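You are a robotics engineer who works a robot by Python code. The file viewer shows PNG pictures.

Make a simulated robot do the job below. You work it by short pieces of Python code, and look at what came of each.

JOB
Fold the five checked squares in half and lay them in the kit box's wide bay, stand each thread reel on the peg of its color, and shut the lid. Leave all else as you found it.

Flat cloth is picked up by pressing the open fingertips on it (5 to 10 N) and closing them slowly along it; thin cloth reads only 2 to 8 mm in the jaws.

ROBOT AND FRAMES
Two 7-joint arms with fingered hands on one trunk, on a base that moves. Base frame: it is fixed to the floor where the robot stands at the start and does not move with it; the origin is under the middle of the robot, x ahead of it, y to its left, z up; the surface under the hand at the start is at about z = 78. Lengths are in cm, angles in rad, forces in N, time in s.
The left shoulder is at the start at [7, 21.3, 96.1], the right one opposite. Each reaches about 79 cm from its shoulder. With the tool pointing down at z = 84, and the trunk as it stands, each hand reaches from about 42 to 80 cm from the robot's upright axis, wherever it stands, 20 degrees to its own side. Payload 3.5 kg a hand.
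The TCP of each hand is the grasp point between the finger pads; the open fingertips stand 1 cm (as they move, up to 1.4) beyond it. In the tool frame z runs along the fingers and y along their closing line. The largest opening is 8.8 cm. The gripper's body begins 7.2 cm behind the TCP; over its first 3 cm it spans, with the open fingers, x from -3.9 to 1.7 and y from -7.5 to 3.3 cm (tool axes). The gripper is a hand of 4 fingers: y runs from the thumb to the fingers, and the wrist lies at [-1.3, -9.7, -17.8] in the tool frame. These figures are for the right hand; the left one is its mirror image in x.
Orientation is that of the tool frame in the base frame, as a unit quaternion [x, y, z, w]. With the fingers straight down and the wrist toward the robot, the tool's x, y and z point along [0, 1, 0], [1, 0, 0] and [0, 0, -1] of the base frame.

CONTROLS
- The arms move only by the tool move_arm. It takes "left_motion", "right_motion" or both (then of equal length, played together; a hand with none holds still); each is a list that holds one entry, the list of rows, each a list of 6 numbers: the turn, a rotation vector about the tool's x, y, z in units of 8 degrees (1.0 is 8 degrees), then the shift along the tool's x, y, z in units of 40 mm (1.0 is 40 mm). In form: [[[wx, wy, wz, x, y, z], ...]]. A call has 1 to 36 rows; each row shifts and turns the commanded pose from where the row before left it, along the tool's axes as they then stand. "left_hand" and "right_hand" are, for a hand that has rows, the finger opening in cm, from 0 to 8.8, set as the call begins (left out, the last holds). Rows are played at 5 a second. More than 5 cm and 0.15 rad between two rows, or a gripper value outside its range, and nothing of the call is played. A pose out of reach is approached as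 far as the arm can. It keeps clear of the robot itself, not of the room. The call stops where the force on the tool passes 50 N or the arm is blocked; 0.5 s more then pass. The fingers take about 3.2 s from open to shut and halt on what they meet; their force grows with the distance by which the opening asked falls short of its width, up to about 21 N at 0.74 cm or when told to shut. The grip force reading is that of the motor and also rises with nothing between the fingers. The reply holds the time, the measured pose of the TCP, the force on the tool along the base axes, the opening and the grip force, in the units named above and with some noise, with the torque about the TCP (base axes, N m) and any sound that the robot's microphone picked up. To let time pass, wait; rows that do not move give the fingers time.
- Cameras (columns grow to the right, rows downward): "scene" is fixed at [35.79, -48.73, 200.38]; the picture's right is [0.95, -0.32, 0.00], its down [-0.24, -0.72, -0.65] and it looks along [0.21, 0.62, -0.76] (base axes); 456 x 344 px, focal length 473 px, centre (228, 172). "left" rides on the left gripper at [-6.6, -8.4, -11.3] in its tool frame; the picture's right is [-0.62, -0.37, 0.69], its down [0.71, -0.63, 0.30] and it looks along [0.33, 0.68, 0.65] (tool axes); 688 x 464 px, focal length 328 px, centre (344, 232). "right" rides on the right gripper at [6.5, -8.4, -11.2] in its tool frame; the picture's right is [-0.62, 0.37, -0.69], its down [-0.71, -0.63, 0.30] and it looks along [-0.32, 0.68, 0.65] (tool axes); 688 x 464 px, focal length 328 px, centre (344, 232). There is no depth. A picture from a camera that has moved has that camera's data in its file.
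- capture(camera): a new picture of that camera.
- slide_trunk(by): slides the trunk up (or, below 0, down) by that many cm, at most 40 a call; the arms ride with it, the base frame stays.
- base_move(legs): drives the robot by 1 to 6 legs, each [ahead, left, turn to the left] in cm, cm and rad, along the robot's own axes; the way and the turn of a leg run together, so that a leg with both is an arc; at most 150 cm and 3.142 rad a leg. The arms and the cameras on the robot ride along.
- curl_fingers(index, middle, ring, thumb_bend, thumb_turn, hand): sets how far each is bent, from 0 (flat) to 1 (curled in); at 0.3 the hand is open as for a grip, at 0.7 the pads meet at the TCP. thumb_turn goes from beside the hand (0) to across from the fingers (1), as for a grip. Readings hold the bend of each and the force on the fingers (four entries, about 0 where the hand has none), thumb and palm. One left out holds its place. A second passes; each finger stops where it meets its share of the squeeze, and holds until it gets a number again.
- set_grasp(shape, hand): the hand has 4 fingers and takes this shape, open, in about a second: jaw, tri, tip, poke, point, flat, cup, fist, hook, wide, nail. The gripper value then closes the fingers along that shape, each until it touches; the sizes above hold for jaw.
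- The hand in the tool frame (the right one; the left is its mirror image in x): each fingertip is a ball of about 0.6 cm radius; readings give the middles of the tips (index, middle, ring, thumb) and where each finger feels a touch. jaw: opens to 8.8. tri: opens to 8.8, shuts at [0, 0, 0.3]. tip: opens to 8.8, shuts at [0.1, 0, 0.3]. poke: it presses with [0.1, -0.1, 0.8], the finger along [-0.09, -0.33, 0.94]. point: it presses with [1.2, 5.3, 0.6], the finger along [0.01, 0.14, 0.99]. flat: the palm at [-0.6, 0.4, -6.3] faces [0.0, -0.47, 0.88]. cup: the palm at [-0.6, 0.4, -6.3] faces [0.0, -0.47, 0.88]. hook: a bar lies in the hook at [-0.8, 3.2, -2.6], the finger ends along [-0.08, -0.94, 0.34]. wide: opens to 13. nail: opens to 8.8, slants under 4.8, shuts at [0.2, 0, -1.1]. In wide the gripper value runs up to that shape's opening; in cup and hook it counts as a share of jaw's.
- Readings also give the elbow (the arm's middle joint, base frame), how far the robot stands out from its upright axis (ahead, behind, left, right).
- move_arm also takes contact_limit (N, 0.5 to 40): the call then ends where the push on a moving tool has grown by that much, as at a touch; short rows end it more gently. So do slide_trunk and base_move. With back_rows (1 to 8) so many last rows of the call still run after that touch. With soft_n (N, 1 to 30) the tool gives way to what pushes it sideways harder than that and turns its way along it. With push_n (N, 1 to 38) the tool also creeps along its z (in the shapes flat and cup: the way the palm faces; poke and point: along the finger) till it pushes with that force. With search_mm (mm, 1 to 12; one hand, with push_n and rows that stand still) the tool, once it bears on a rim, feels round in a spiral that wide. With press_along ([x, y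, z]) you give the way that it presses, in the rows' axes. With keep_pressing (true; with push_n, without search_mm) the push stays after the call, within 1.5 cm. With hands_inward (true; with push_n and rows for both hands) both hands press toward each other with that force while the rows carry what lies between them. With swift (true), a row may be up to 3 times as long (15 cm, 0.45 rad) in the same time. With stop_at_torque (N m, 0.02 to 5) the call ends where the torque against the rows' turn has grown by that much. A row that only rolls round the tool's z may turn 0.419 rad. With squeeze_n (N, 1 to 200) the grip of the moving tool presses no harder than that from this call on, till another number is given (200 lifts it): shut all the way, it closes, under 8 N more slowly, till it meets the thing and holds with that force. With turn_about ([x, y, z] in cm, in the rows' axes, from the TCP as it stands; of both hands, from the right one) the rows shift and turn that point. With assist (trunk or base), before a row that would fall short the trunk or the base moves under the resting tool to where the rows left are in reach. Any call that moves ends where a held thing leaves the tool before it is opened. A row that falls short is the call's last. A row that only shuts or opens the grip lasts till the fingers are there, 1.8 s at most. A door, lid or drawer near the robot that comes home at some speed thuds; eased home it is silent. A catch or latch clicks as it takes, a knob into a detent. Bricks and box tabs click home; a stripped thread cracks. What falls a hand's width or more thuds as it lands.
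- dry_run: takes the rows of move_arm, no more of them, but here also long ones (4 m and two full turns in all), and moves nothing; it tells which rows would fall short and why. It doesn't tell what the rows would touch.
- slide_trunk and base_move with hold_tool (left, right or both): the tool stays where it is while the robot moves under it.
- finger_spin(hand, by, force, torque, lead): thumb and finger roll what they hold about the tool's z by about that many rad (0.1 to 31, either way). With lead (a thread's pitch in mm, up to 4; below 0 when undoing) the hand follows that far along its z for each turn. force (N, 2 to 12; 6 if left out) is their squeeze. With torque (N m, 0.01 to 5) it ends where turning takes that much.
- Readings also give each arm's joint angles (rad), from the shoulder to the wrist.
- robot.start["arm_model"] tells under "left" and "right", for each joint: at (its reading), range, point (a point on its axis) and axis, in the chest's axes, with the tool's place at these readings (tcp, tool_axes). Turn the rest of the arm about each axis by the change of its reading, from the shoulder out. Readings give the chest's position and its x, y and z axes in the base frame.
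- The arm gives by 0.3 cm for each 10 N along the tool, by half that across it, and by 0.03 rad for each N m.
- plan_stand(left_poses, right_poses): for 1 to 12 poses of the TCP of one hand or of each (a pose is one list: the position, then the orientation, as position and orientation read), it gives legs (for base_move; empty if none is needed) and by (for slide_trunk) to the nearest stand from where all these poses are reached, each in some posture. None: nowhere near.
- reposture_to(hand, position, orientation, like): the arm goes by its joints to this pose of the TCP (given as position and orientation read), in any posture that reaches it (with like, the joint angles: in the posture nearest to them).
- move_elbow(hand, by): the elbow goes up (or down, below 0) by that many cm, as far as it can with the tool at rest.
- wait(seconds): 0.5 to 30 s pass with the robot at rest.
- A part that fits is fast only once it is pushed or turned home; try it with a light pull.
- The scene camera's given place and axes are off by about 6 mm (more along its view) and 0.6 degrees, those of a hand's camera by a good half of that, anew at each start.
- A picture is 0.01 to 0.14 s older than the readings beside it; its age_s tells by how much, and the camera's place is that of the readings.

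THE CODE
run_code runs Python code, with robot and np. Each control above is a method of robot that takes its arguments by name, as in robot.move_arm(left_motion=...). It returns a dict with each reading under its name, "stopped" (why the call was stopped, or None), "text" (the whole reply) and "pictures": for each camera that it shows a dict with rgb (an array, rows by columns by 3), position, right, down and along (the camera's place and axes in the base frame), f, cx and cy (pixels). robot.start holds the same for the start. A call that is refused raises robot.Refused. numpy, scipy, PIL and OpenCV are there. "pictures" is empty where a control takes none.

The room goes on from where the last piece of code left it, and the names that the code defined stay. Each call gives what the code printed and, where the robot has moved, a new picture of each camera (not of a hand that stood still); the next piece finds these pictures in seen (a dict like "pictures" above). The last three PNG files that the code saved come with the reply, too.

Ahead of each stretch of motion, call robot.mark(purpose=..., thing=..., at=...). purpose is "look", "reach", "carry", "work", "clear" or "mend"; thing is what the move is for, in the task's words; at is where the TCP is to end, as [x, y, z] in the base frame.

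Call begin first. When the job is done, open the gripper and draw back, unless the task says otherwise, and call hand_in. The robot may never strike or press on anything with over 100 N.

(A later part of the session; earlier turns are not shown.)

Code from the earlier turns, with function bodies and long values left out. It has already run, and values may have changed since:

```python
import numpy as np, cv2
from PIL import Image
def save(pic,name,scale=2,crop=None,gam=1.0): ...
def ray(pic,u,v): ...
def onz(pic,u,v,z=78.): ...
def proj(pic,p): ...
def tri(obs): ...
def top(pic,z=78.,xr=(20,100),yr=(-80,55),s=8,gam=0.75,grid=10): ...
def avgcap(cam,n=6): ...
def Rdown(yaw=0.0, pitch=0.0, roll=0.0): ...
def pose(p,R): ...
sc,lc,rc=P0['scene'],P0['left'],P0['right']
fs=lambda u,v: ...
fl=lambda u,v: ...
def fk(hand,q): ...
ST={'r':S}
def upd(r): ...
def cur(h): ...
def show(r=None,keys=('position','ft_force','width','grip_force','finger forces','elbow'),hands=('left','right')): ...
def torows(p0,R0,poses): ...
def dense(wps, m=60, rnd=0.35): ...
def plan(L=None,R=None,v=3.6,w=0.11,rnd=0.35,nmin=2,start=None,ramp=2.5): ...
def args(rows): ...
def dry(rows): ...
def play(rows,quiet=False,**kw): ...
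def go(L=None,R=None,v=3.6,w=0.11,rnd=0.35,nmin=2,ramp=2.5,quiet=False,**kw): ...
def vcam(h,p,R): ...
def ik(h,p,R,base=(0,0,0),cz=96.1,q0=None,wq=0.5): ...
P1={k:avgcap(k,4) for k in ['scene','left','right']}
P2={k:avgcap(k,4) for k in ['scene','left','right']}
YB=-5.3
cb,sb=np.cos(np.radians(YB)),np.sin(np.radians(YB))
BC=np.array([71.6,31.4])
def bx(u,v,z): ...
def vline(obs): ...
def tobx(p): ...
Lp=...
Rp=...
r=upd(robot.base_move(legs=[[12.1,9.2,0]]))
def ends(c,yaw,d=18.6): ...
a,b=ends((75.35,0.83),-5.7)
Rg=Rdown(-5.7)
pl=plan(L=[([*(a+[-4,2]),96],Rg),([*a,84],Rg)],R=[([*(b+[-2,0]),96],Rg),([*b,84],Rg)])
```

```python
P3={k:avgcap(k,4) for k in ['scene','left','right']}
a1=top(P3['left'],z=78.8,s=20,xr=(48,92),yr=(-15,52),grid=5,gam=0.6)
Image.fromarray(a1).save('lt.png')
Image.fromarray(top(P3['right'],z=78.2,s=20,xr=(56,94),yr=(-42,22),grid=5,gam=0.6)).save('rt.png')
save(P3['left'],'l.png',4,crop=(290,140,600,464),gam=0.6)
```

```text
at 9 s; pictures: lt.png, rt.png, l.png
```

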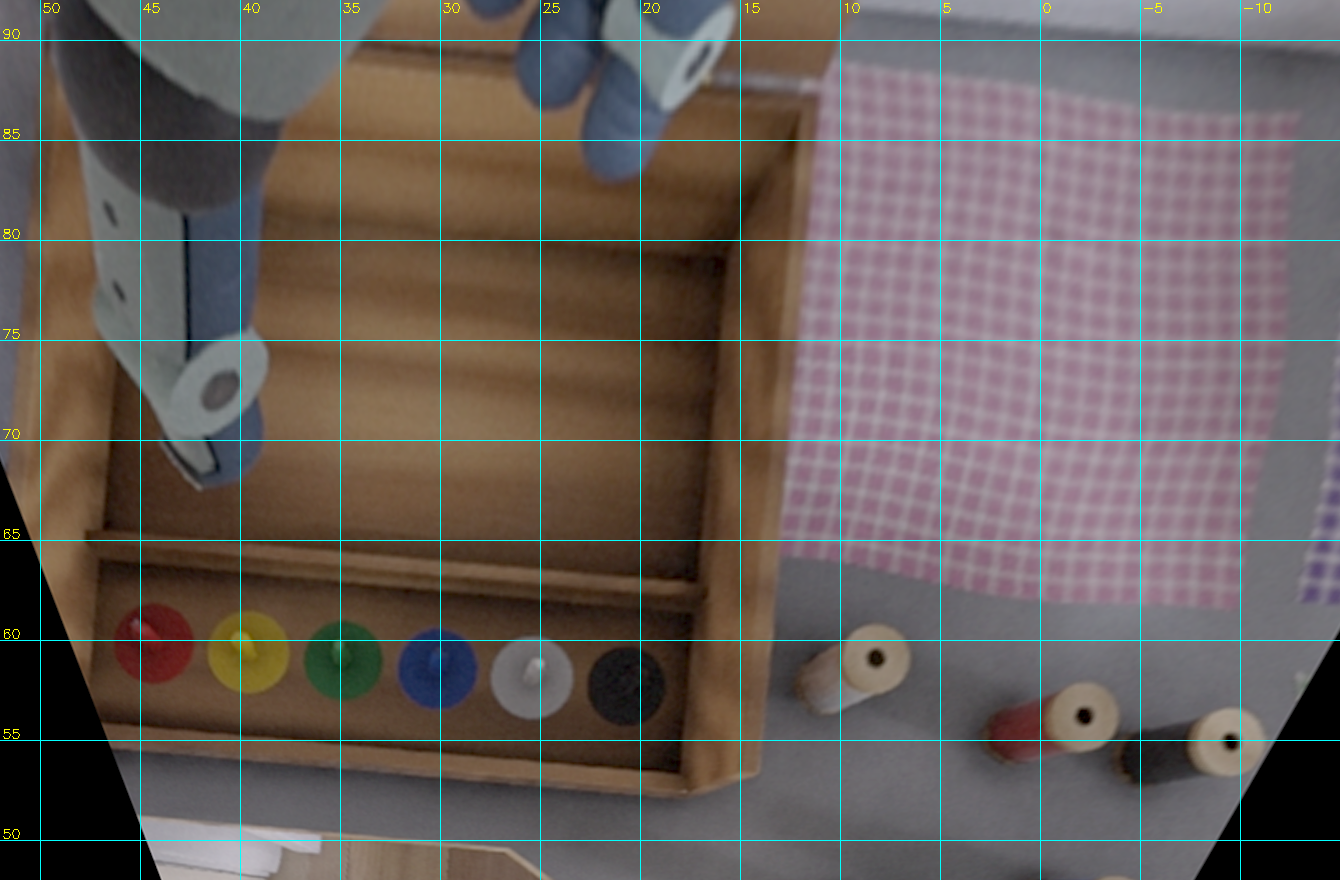

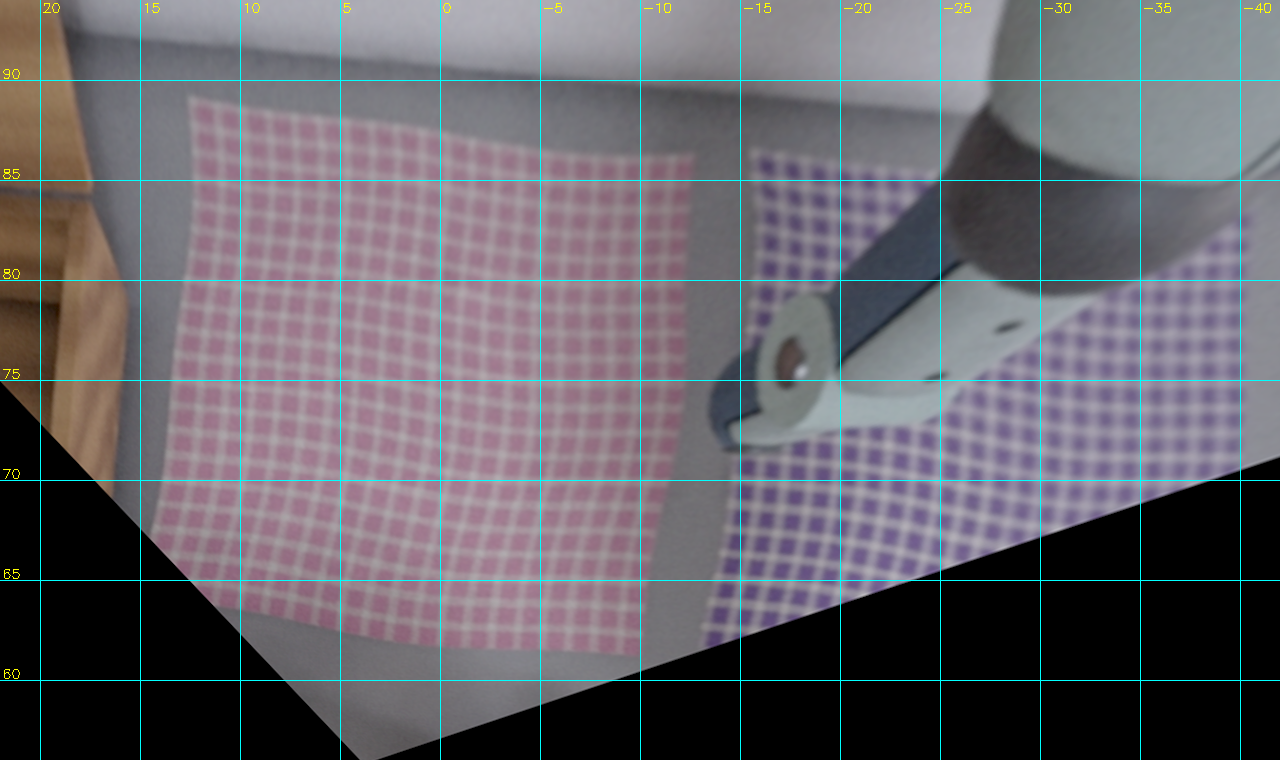

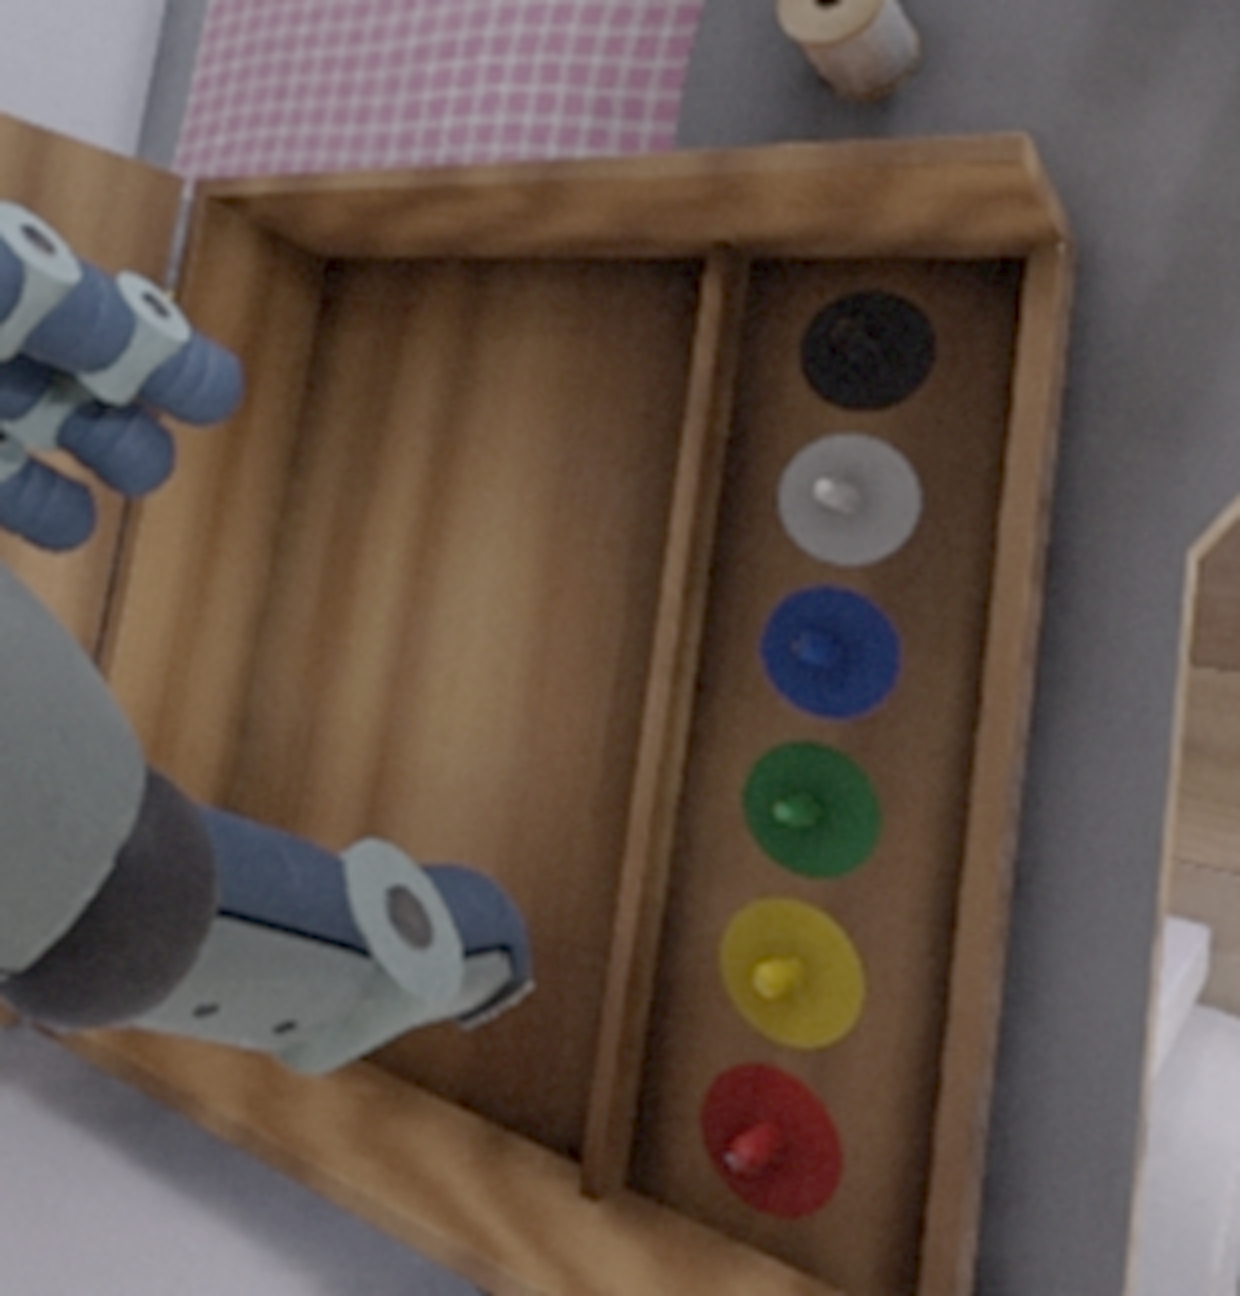

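```python
BC=np.array([72.0,31.4])
a,b=ends((75.3,0.8),-5.7)
pl=plan(L=[([*(a+[-3,1]),96],Rg),([*a,82],Rg)],R=[([*(b+[-1.5,0]),96],Rg),([*b,82],Rg)])
r=play(pl)
print(r['left_joint angles'],r['right_joint angles'])
save(robot.capture(camera='scene')['pictures']['scene'],'s.png',5,crop=(160,170,400,344),gam=0.7)
```

```text
t 14.0 stopped: None | base [11.95, 8.92, 0.002] chest z 110.12 out [70.0, 26.0, 28.0, 37.0]
  left {'position': [76.27, 9.98, 82.1], 'ft_force': [0.1, 0.0, 0.1], 'width': 6.46, 'grip_force': 0.1, 'finger forces': [0.0, 0.0, 0.0, 0.1, 0.1, 0.0], 'elbow': [46.2, 21.9, 118.9]}
  right {'position': [74.44, -8.48, 81.92], 'ft_force': [0.0, -0.2, 0.1], 'width': 6.59, 'grip_force': 0.0, 'finger forces': [0.0, 0.0, 0.1, 0.1, 0.0, 0.0], 'elbow': [46.41, -20.11, 118.99]}
  >> ["left joints allow a turn about the tool's z of: [1.222, -0.524]", "right joints allow a turn about the tool's z of: [1.047, -1.745]"]
[1.981, -0.258, 0.349, 1.204, 0.344, -0.096, 0.044] [1.969, 0.332, 0.658, 1.496, 0.62, 0.194, -0.291]
at 14 s; pictures: scene, right, left, s.png
```

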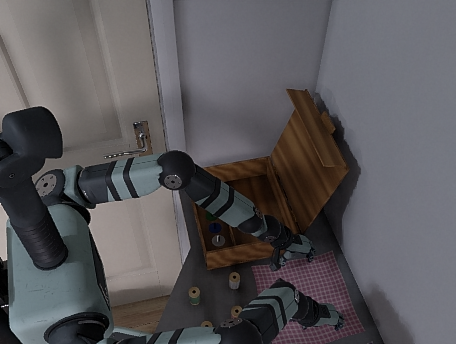

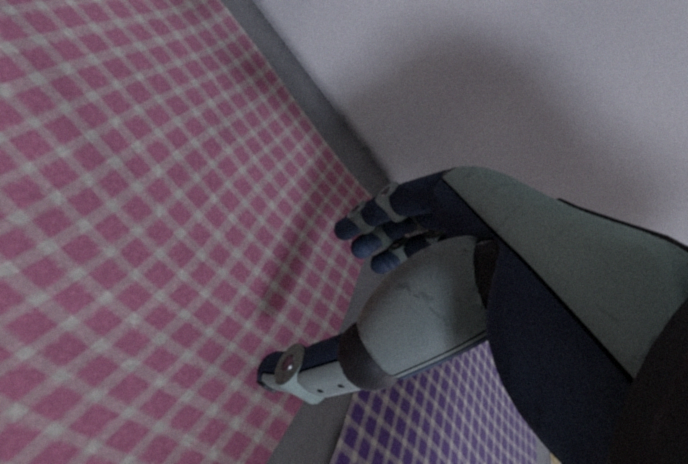

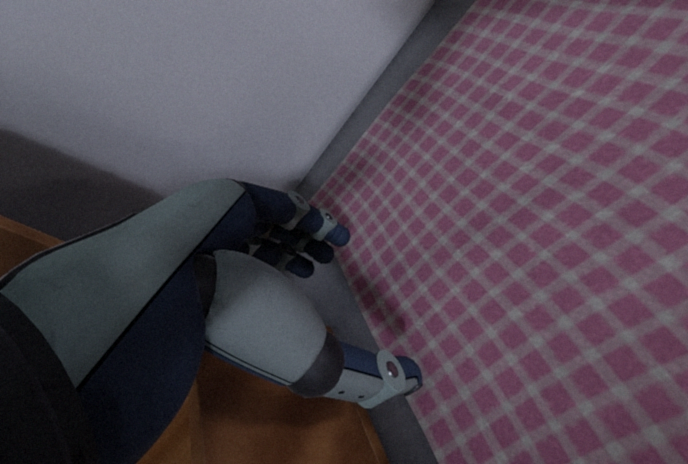

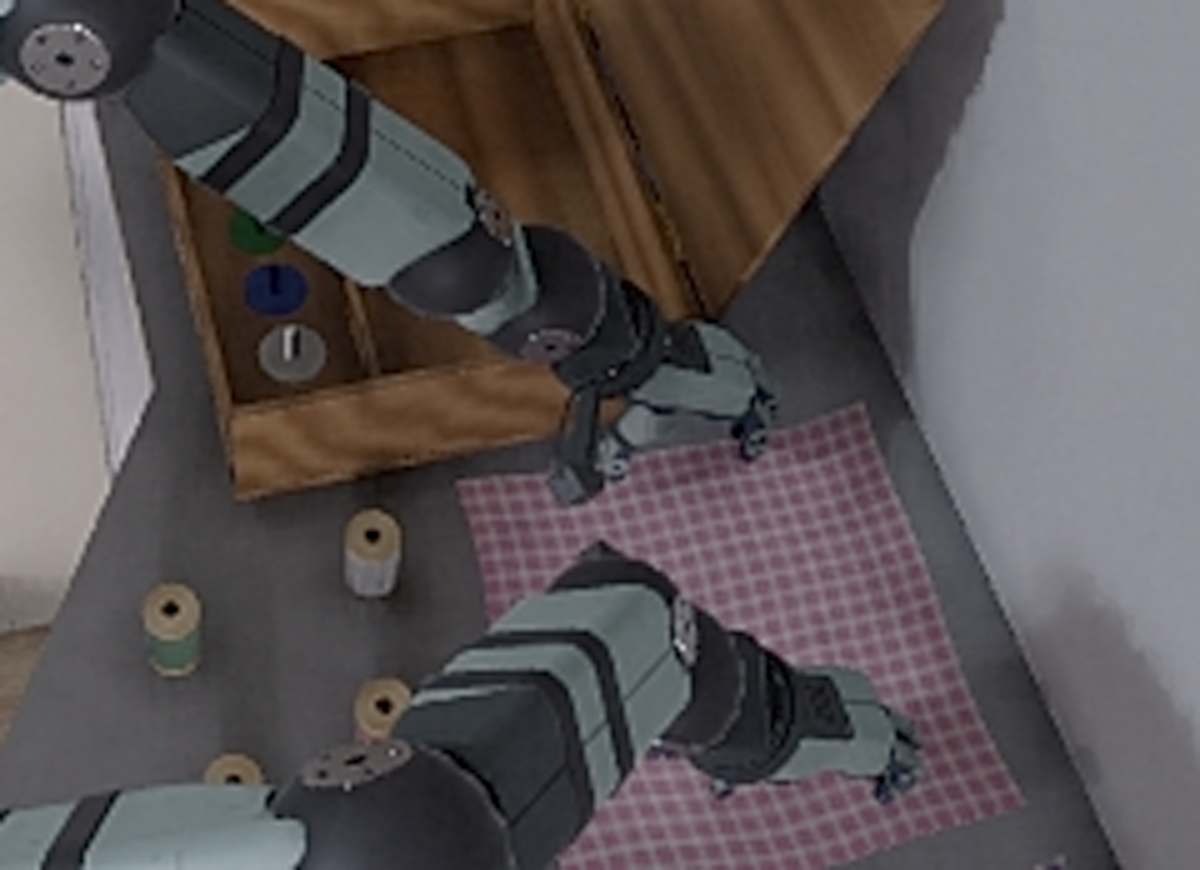

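```python
Z=[0,0,0,0,0,0]
def both(rows): return dict(left_motion=[rows],right_motion=[rows])
r=upd(robot.move_arm(**both([[0,0,0,0,0,0.125]]*8),contact_limit=3)); show(r)
r=upd(robot.move_arm(**both([Z]*4),push_n=7)); show(r,keys=('position','ft_force','moment','width','finger forces','fingertips'))
```

```text
t 16.0 stopped: stopped in row 7 (left hand): the force on the tool changed by as much as was asked; the commanded pose now lies on the row's line, as far along as the tool got | base [11.95, 8.92, 0.002] chest z 110.11 out [70.0, 26.0, 28.0, 36.0]
  left {'position': [76.31, 9.95, 79.4], 'ft_force': [0.2, 0.3, 1.1], 'width': 6.43, 'grip_force': 0.1, 'finger forces': [0.0, 0.1, 0.1, 0.0, 0.0, 0.0], 'elbow': [46.7, 21.7, 116.79]}
  right {'position': [74.47, -8.49, 79.28], 'ft_force': [0.3, -0.2, 0.8], 'width': 6.59, 'grip_force': 0.0, 'finger forces': [0.0, 0.0, 0.1, 0.0, 0.0, 0.0], 'elbow': [47.0, -19.72, 117.3]}
  >> ["left joints allow a turn about the tool's z of: [1.222, -0.524]", "right joints allow a turn about the tool's z of: [1.047, -1.745]", "stopped in row 7 (left hand): the force on the tool changed by as much as was asked; the commanded pose now lies on the row's line, as far along as the tool got"]
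t 17.0 stopped: None | base [11.95, 8.92, 0.002] chest z 110.15 out [70.0, 26.0, 28.0, 36.0]
  left {'position': [76.31, 9.95, 79.36], 'ft_force': [-0.4, -0.1, 5.7], 'moment': [0.02, -0.21, 0.01], 'width': 6.43, 'finger forces': [0.0, 0.1, 0.0, 0.1, 0.1, 0.1], 'fingertips': [[-0.42, 3.81, 0.27], [0.83, 3.88, 0.29], [2.29, 3.93, -0.03], [0.0, -3.86, 0.22]]}
  right {'position': [74.53, -8.5, 79.24], 'ft_force': [-0.2, -1.6, 6.5], 'moment': [-0.04, -0.25, -0.03], 'width': 6.59, 'finger forces': [0.1, 0.0, 0.0, 0.0, 0.0, 0.0], 'fingertips': [[0.48, 3.8, 0.38], [-0.84, 3.8, 0.29], [-2.35, 3.92, 0.01], [-0.02, -3.88, 0.29]]}
  >> ["left joints allow a turn about the tool's z of: [1.222, -0.524]", "right joints allow a turn about the tool's z of: [1.047, -1.745]"]
at 17 s; pictures: scene, right, left
```

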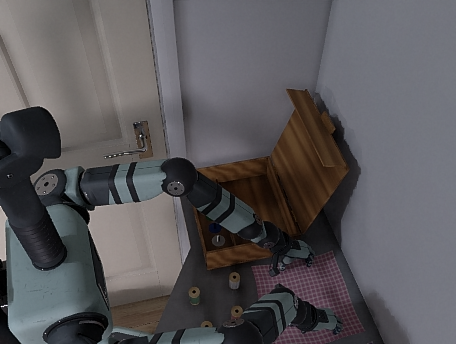

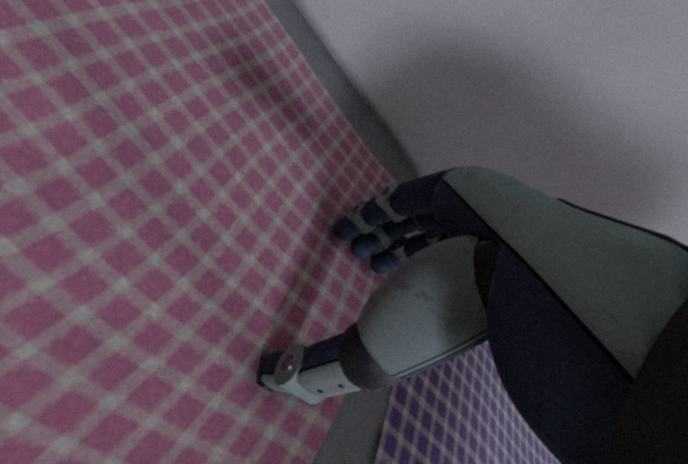

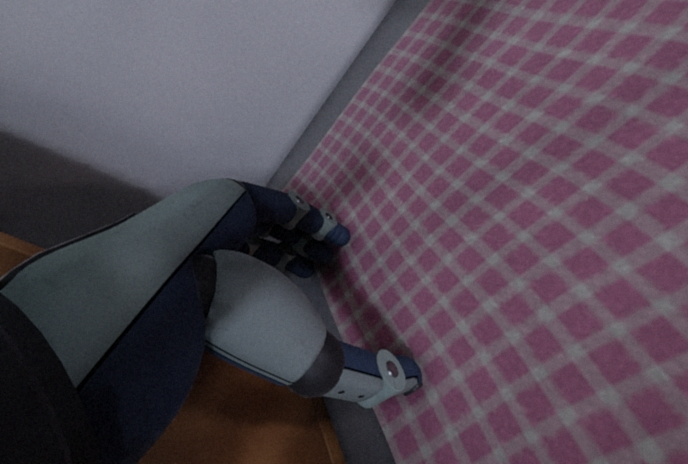

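```python
robot.mark(purpose='work',thing='pink checked square (pinch up the middle line)',at=[76.3,10,79.3])
r=upd(robot.move_arm(**both([[-0.09,0,0,0,0,0]]*2+[Z]*3),push_n=7)); show(r,keys=('position','orientation','ft_force','moment','width','finger forces'))
```

```text
t 18.5 stopped: None | base [11.95, 8.92, 0.002] chest z 110.14 out [70.0, 26.0, 28.0, 36.0]
  left {'position': [76.31, 9.94, 79.38], 'orientation': [0.741, 0.672, 0.011, 0.011], 'ft_force': [0.0, 0.1, 6.2], 'moment': [0.0, 0.1, 0.01], 'width': 6.46, 'finger forces': [0.0, 0.2, 0.0, 0.0, 0.1, 0.0]}
  right {'position': [74.48, -8.45, 79.22], 'orientation': [0.743, 0.669, 0.01, 0.008], 'ft_force': [0.6, -0.8, 7.7], 'moment': [0.04, 0.27, 0.02], 'width': 6.43, 'finger forces': [0.1, 0.1, 0.1, 0.0, 0.1, 0.1]}
  >> ["left joints allow a turn about the tool's z of: [1.222, -0.524]", "right joints allow a turn about the tool's z of: [1.047, -1.745]"]
at 19 s; pictures: scene
```

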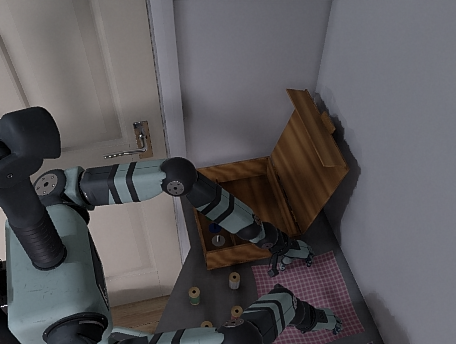

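```python
r=upd(robot.move_arm(left_motion=[[[0.03,0,0,0,0,0]]+[Z]*2],right_motion=[[[0.08,0,0,0,0,0]]+[Z]*2],push_n=7)); show(r,keys=('position','orientation','ft_force','moment','width'))
r=upd(robot.move_arm(**both([Z]*14),push_n=7,left_hand=0,right_hand=0)); show(r,keys=('position','ft_force','moment','width','grip_force','finger forces','fingertips'))
save(robot.capture(camera='scene')['pictures']['scene'],'s.png',5,crop=(160,170,400,344),gam=0.7)
```

```text
t 19.6 stopped: None | base [11.94, 8.92, 0.002] chest z 110.12 out [70.0, 26.0, 28.0, 36.0]
  left {'position': [76.14, 9.98, 79.42], 'orientation': [0.741, 0.671, 0.006, 0.007], 'ft_force': [-3.8, 0.0, 9.3], 'moment': [0.0, 0.39, 0.01], 'width': 5.92}
  right {'position': [74.43, -8.42, 79.26], 'orientation': [0.743, 0.67, 0.007, 0.005], 'ft_force': [0.5, -0.5, 6.0], 'moment': [-0.03, 0.08, 0.03], 'width': 6.69}
  >> ["left joints allow a turn about the tool's z of: [1.222, -0.524]", "right joints allow a turn about the tool's z of: [1.047, -1.745]"]
t 23.1 stopped: None | base [11.95, 8.92, 0.002] chest z 110.12 out [68.0, 26.0, 28.0, 36.0]
  left {'position': [76.36, 9.9, 79.31], 'ft_force': [0.0, -0.7, 6.9], 'moment': [-0.02, 0.02, -0.01], 'width': 0.45, 'grip_force': 20.9, 'finger forces': [0.1, 0.0, 0.0, 0.0, 0.0, 0.0], 'fingertips': [[-0.33, 0.62, 0.24], [0.93, 0.63, 0.22], [2.26, 0.2, -0.06], [0.04, 0.34, -0.21]]}
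  right {'position': [74.53, -8.52, 79.23], 'ft_force': [0.1, -2.1, 6.8], 'moment': [0.05, -0.11, -0.02], 'width': 0.26, 'grip_force': 20.9, 'finger forces': [1.9, 0.0, 0.1, 0.1, 0.0, 0.0], 'fingertips': [[1.21, 0.57, 0.29], [-0.96, 0.32, 0.27], [-2.26, 0.2, 0.08], [0.3, 0.08, -0.09]]}
  >> ["left joints allow a turn about the tool's z of: [1.222, -0.524]", "right joints allow a turn about the tool's z of: [1.047, -1.745]"]
at 23 s; pictures: scene, right, left, s.png
```

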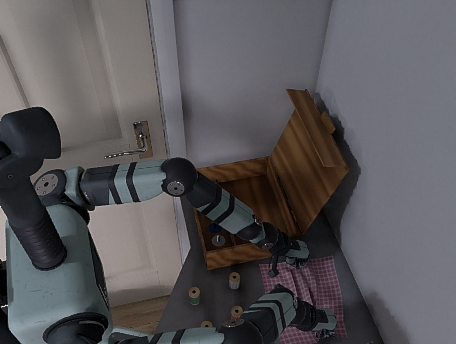

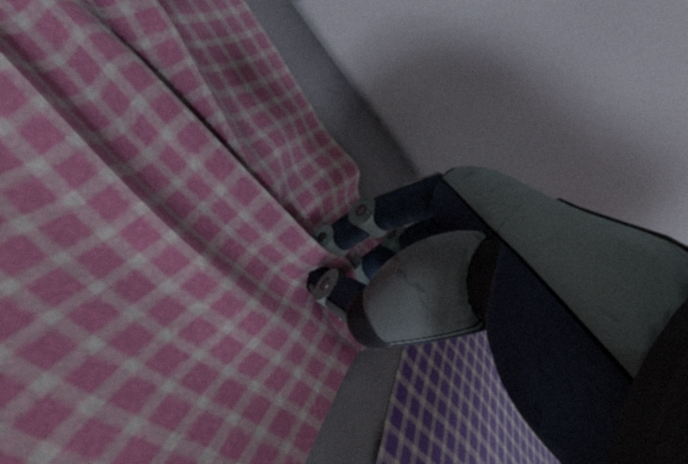

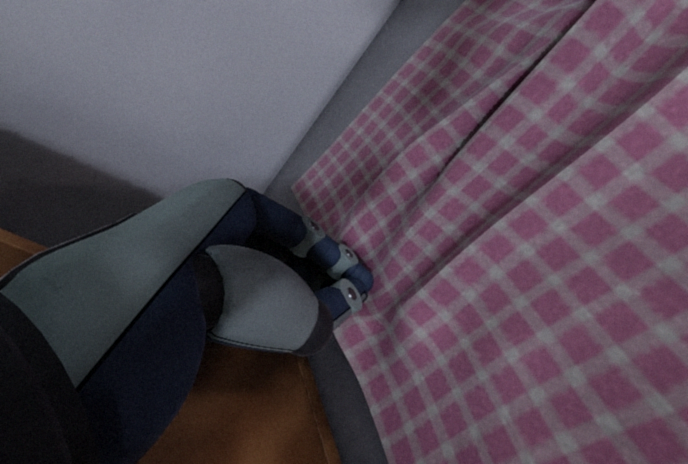

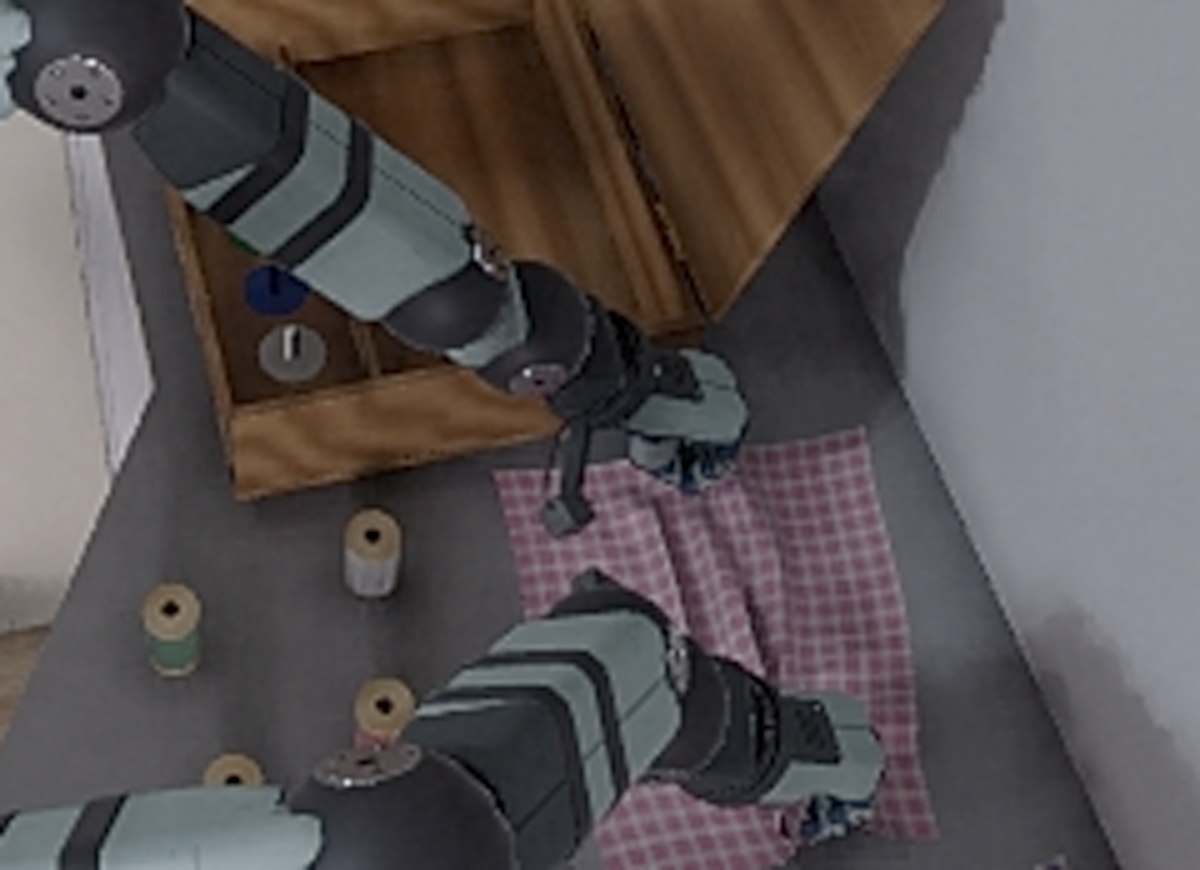

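```python
P4={k:avgcap(k,4) for k in ['scene','left','right']}
kw=dict(z=78.3,s=18,xr=(58,93),yr=(-17,18),grid=5,gam=0.6)
Image.fromarray(np.hstack([top(P1['scene'],**kw),top(P4['scene'],**kw)])).save('a.png')
Image.fromarray(np.hstack([top(P4['left'],**kw),top(P4['right'],**kw)])).save('b.png')
Image.fromarray(np.hstack([cv2.resize((255*(P4['left']['rgb'][150:400,230:480]/255.)**0.55).astype(np.uint8),None,fx=3,fy=3,interpolation=cv2.INTER_CUBIC),cv2.resize((255*(P4['right']['rgb'][150:400,210:460]/255.)**0.55).astype(np.uint8),None,fx=3,fy=3,interpolation=cv2.INTER_CUBIC)])).save('c.png')
```

```text
at 23 s; pictures: a.png, b.png, c.png
```

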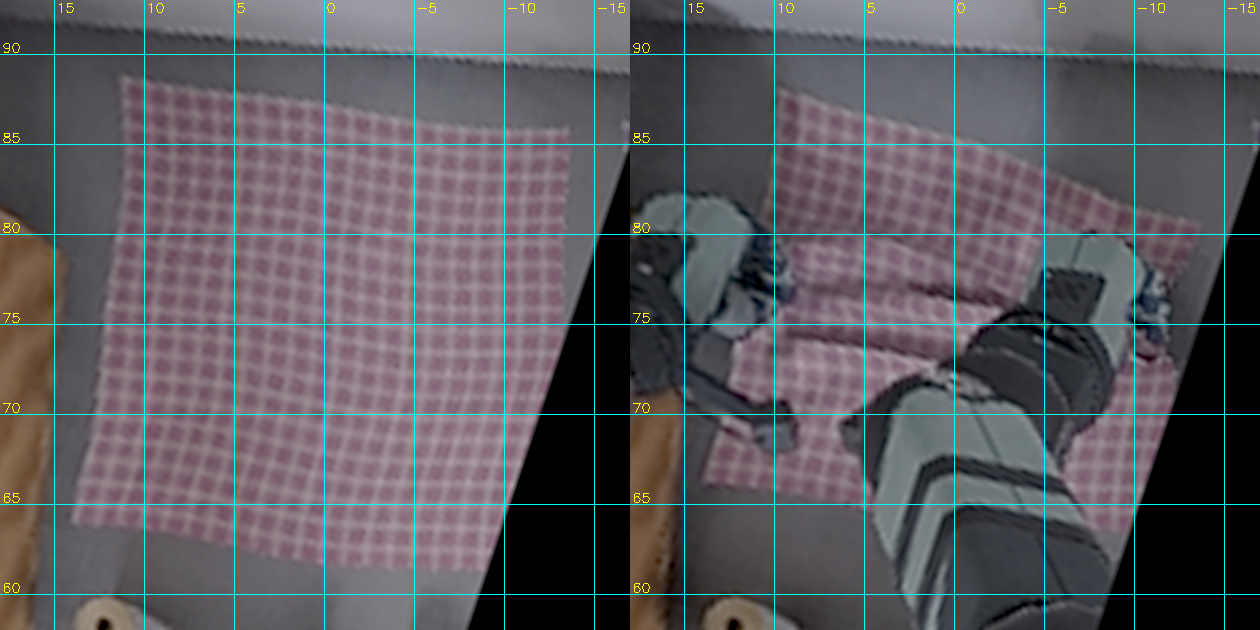

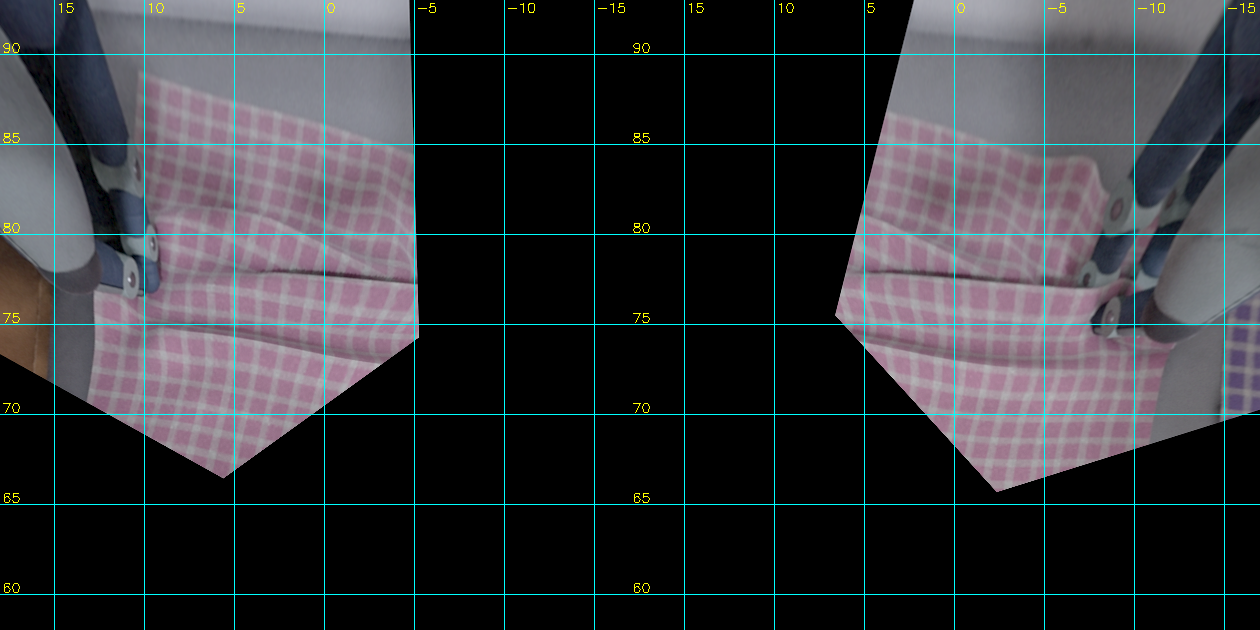

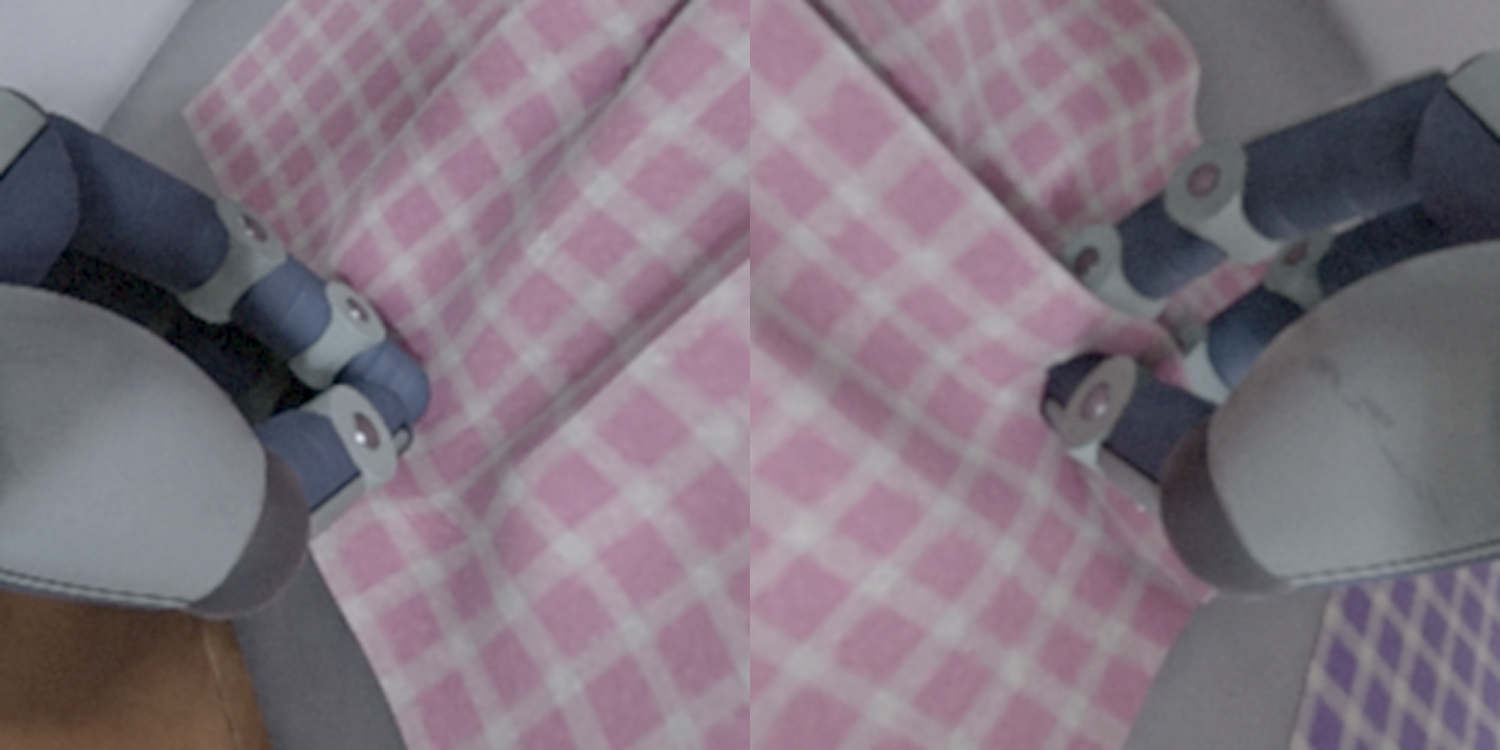

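```python
def pitch_of(h):
    R=cur(h)[1]; return np.degrees(np.arcsin(R[2,1]))
def bal(h):
    r=ST['r']; R=cur(h)[1]; F=np.array(r[h+'_ft_force']); M=np.array(r[h+'_moment'])*100
    Ft=R.T@F; Mt=R.T@M     # contact at tool (x,y,0.9): Mx = y*Fz - z*Fy
    fz=Ft[2]
    y=(Mt[0]+0.9*Ft[1])/fz if abs(fz)>1.5 else 0.
    return y,-fz
def log():
    r=ST['r']; s='t%.1f'%r['clock']
    for h in ('left','right'):
        y,f=bal(h); tp=np.array(r[h+'_fingertips'])
        s+=' | %s w%.2f z%.2f p%.1f F%s y%.1f f(%.2f,%.2f,%.2f) th(%.2f,%.2f)'%(h[0],r[h+'_width'],r[h+'_position'][2],pitch_of(h),r[h+'_ft_force'],y,tp[:2,1].mean(),tp[0,2],tp[1,2],tp[3,1],tp[3,2])
    print(s, r['stopped'] or '')
def level_step(w,push=7,gain=1.0,nz=2,hands=('left','right'),ff=0.):
    kw={}
    for h in hands:
        y,f=bal(h); half=max(ST['r'][h+'_width']/2+0.6,1.2)
        e=np.clip(y/half,-1,1)      # +1: only the fingers bear
        dp=gain*e*np.clip(np.degrees(0.05/(2*half))*(1.6 if abs(e)>0.85 else 1),0,1.5)+ff
        kw[h+'_motion']=[[[-dp/8,0,0,0,0,0]]+[Z]*nz]
        if w is not None: kw[h+'_hand']=w
    upd(robot.move_arm(push_n=push,**kw)); log()
robot.mark(purpose='mend',thing='pink checked square (spread and pinch anew)',at=[76.3,10,79.3])
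log()
for w in [2,3.5,5,6.5]: level_step(w,push=5)
P5={k:avgcap(k,3) for k in ['scene','left','right']}
kw=dict(z=78.3,s=18,xr=(58,93),yr=(-17,18),grid=5,gam=0.6)
Image.fromarray(np.hstack([top(P4['scene'],**kw),top(P5['scene'],**kw)])).save('a.png')
Image.fromarray(np.hstack([top(P5['left'],**kw),top(P5['right'],**kw)])).save('b.png')
```

```text
t23.1 | l w0.45 z79.31 p1.9 F[0.0, -0.7, 6.9] y-0.3 f(0.62,0.24,0.22) th(0.34,-0.21) | r w0.26 z79.23 p1.1 F[0.1, -2.1, 6.8] y1.5 f(0.44,0.29,0.27) th(0.08,-0.09) 
t24.3 | l w2.27 z79.37 p1.3 F[1.3, 0.4, 8.5] y-0.0 f(1.88,0.29,0.30) th(-1.38,0.19) | r w2.21 z79.26 p2.7 F[2.2, 0.1, 5.9] y-0.8 f(1.60,0.31,0.44) th(-1.59,0.12) 
t25.7 | l w3.71 z79.38 p1.3 F[1.6, -0.2, 9.4] y-1.8 f(2.58,0.25,0.35) th(-2.23,0.30) | r w3.58 z79.29 p2.0 F[3.0, -0.2, 7.7] y-2.4 f(2.42,0.31,0.31) th(-2.24,0.20) 
t27.0 | l w5.47 z79.37 p1.1 F[-0.6, 0.0, 6.9] y2.2 f(3.16,0.49,0.24) th(-3.66,0.25) | r w3.71 z79.28 p0.6 F[-1.8, 0.3, 3.4] y-1.3 f(2.21,0.18,0.37) th(-2.24,0.20) 
t28.4 | l w6.91 z79.33 p1.1 F[-0.1, -0.2, 7.3] y4.0 f(3.92,0.29,0.24) th(-4.67,0.07) | r w6.62 z79.21 p1.0 F[-0.8, -0.1, 4.8] y-1.4 f(3.89,0.29,0.31) th(-4.03,0.14)
at 30 s; pictures: scene, right, left, a.png, b.png
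```

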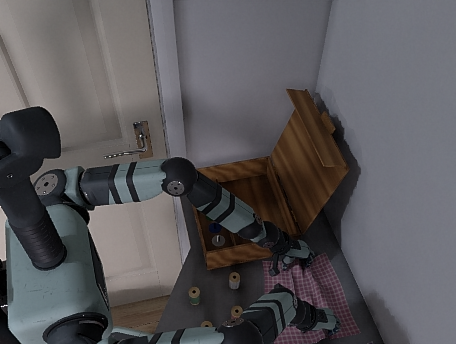

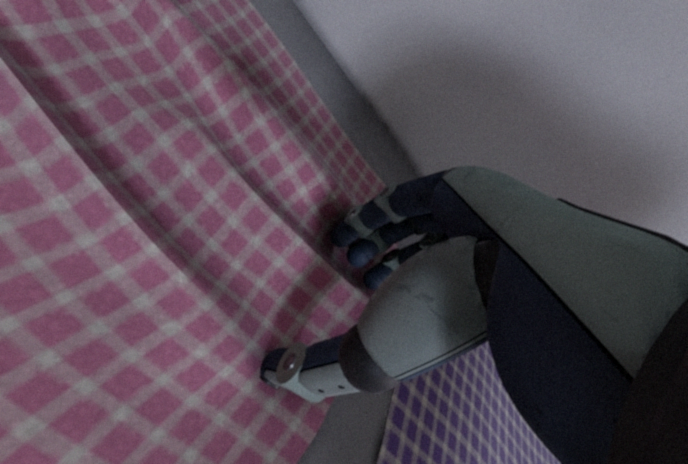

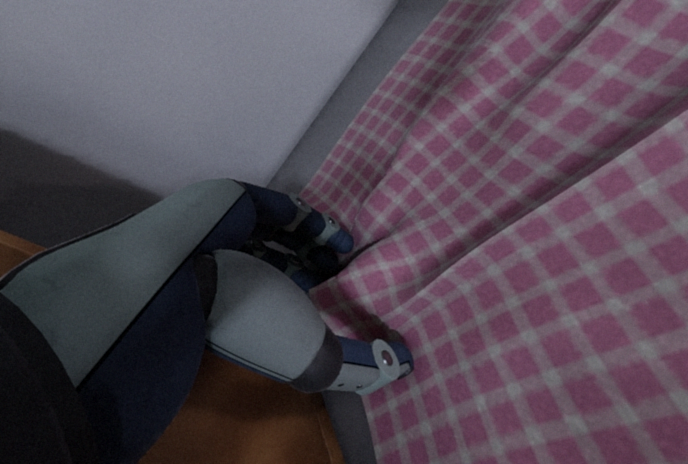

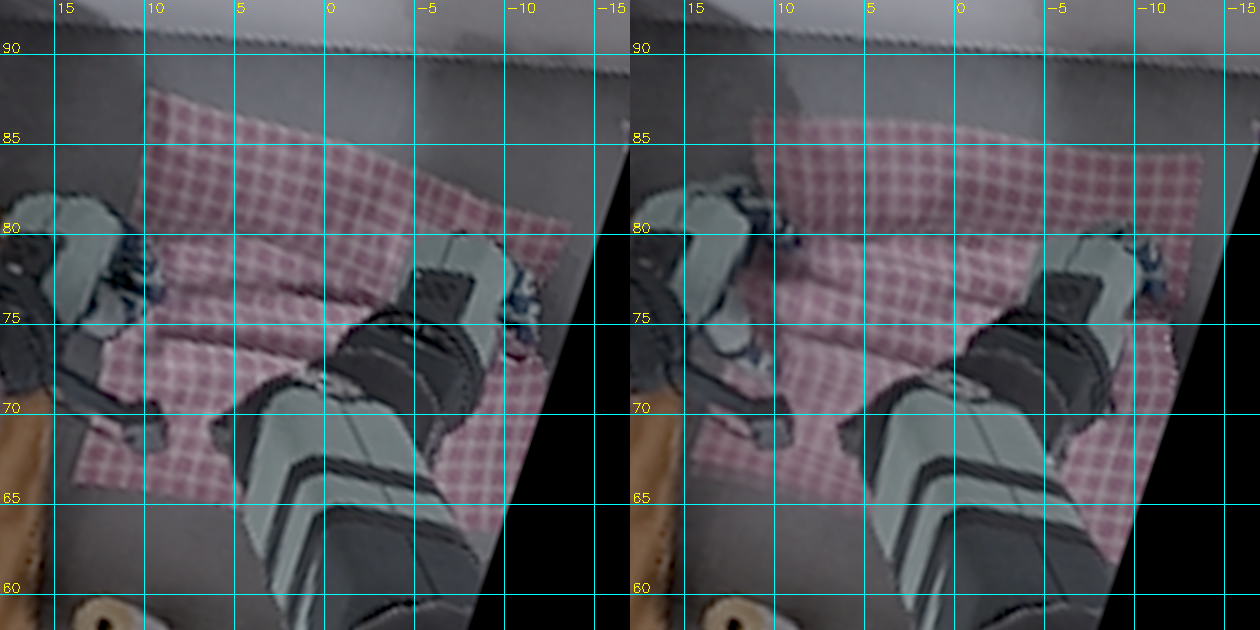

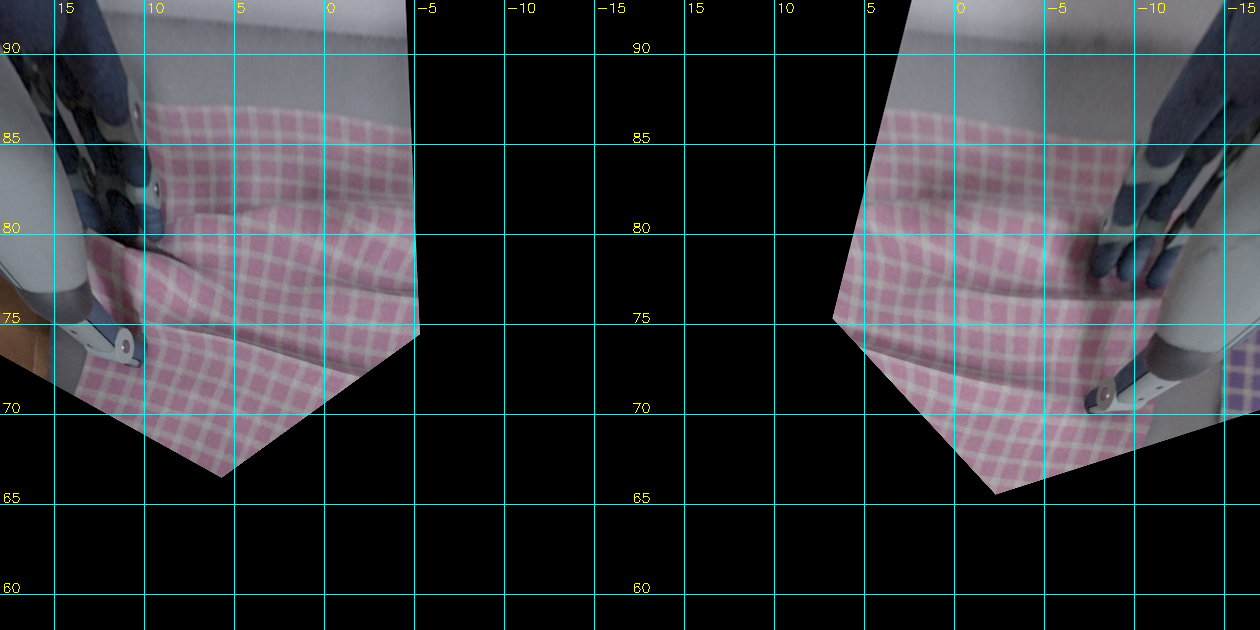

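```python
robot.mark(purpose='work',thing='pink checked square (pinch up the middle line)',at=[76.3,10,79.3])
SEQ=[]
def snap(): SEQ.append({k:robot.capture(camera=k)['pictures'][k] for k in ['left','right']})
level_step(None,push=9); snap()
for w in [5.3,4.2,3.1]: level_step(w,push=9); snap()
def strip(SEQ,h,xr,yr,s=22): return np.hstack([top(q[h],z=78.3,s=s,xr=xr,yr=yr,grid=2,gam=0.55) for q in SEQ])
Image.fromarray(strip(SEQ,'left',(67,90),(1,15))).save('a.png')
Image.fromarray(strip(SEQ,'right',(65,88),(-14,0))).save('b.png')
```

```text
t30.4 | l w5.22 z79.37 p1.3 F[0.8, -0.1, 9.3] y-2.7 f(3.19,0.36,0.32) th(-3.27,0.27) | r w5.66 z79.19 p0.8 F[-0.5, -0.6, 7.8] y-1.0 f(3.27,0.28,0.28) th(-3.78,0.18) 
t31.6 | l w5.18 z79.39 p1.3 F[0.1, -0.1, 8.0] y-0.5 f(3.26,0.32,0.33) th(-3.27,0.30) | r w4.48 z79.21 p0.4 F[-1.9, 0.6, 8.5] y-2.3 f(2.49,0.26,0.34) th(-3.20,0.34) 
t32.6 | l w2.66 z79.20 p1.6 F[2.4, -0.5, 6.3] y1.8 f(1.64,0.07,0.20) th(-0.33,-0.17) | r w3.52 z79.19 p0.4 F[0.4, 0.2, 9.5] y0.4 f(2.21,0.35,0.32) th(-2.47,0.18) 
t34.6 | l w3.26 z79.35 p2.2 F[3.0, -0.7, 8.1] y-2.0 f(2.27,0.34,0.24) th(-1.88,0.15) | r w2.46 z79.23 p0.8 F[3.0, -0.1, 8.9] y1.1 f(1.82,0.27,0.29) th(-1.66,0.27)
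at 35 s; pictures: scene, right, left, a.png, b.png
```

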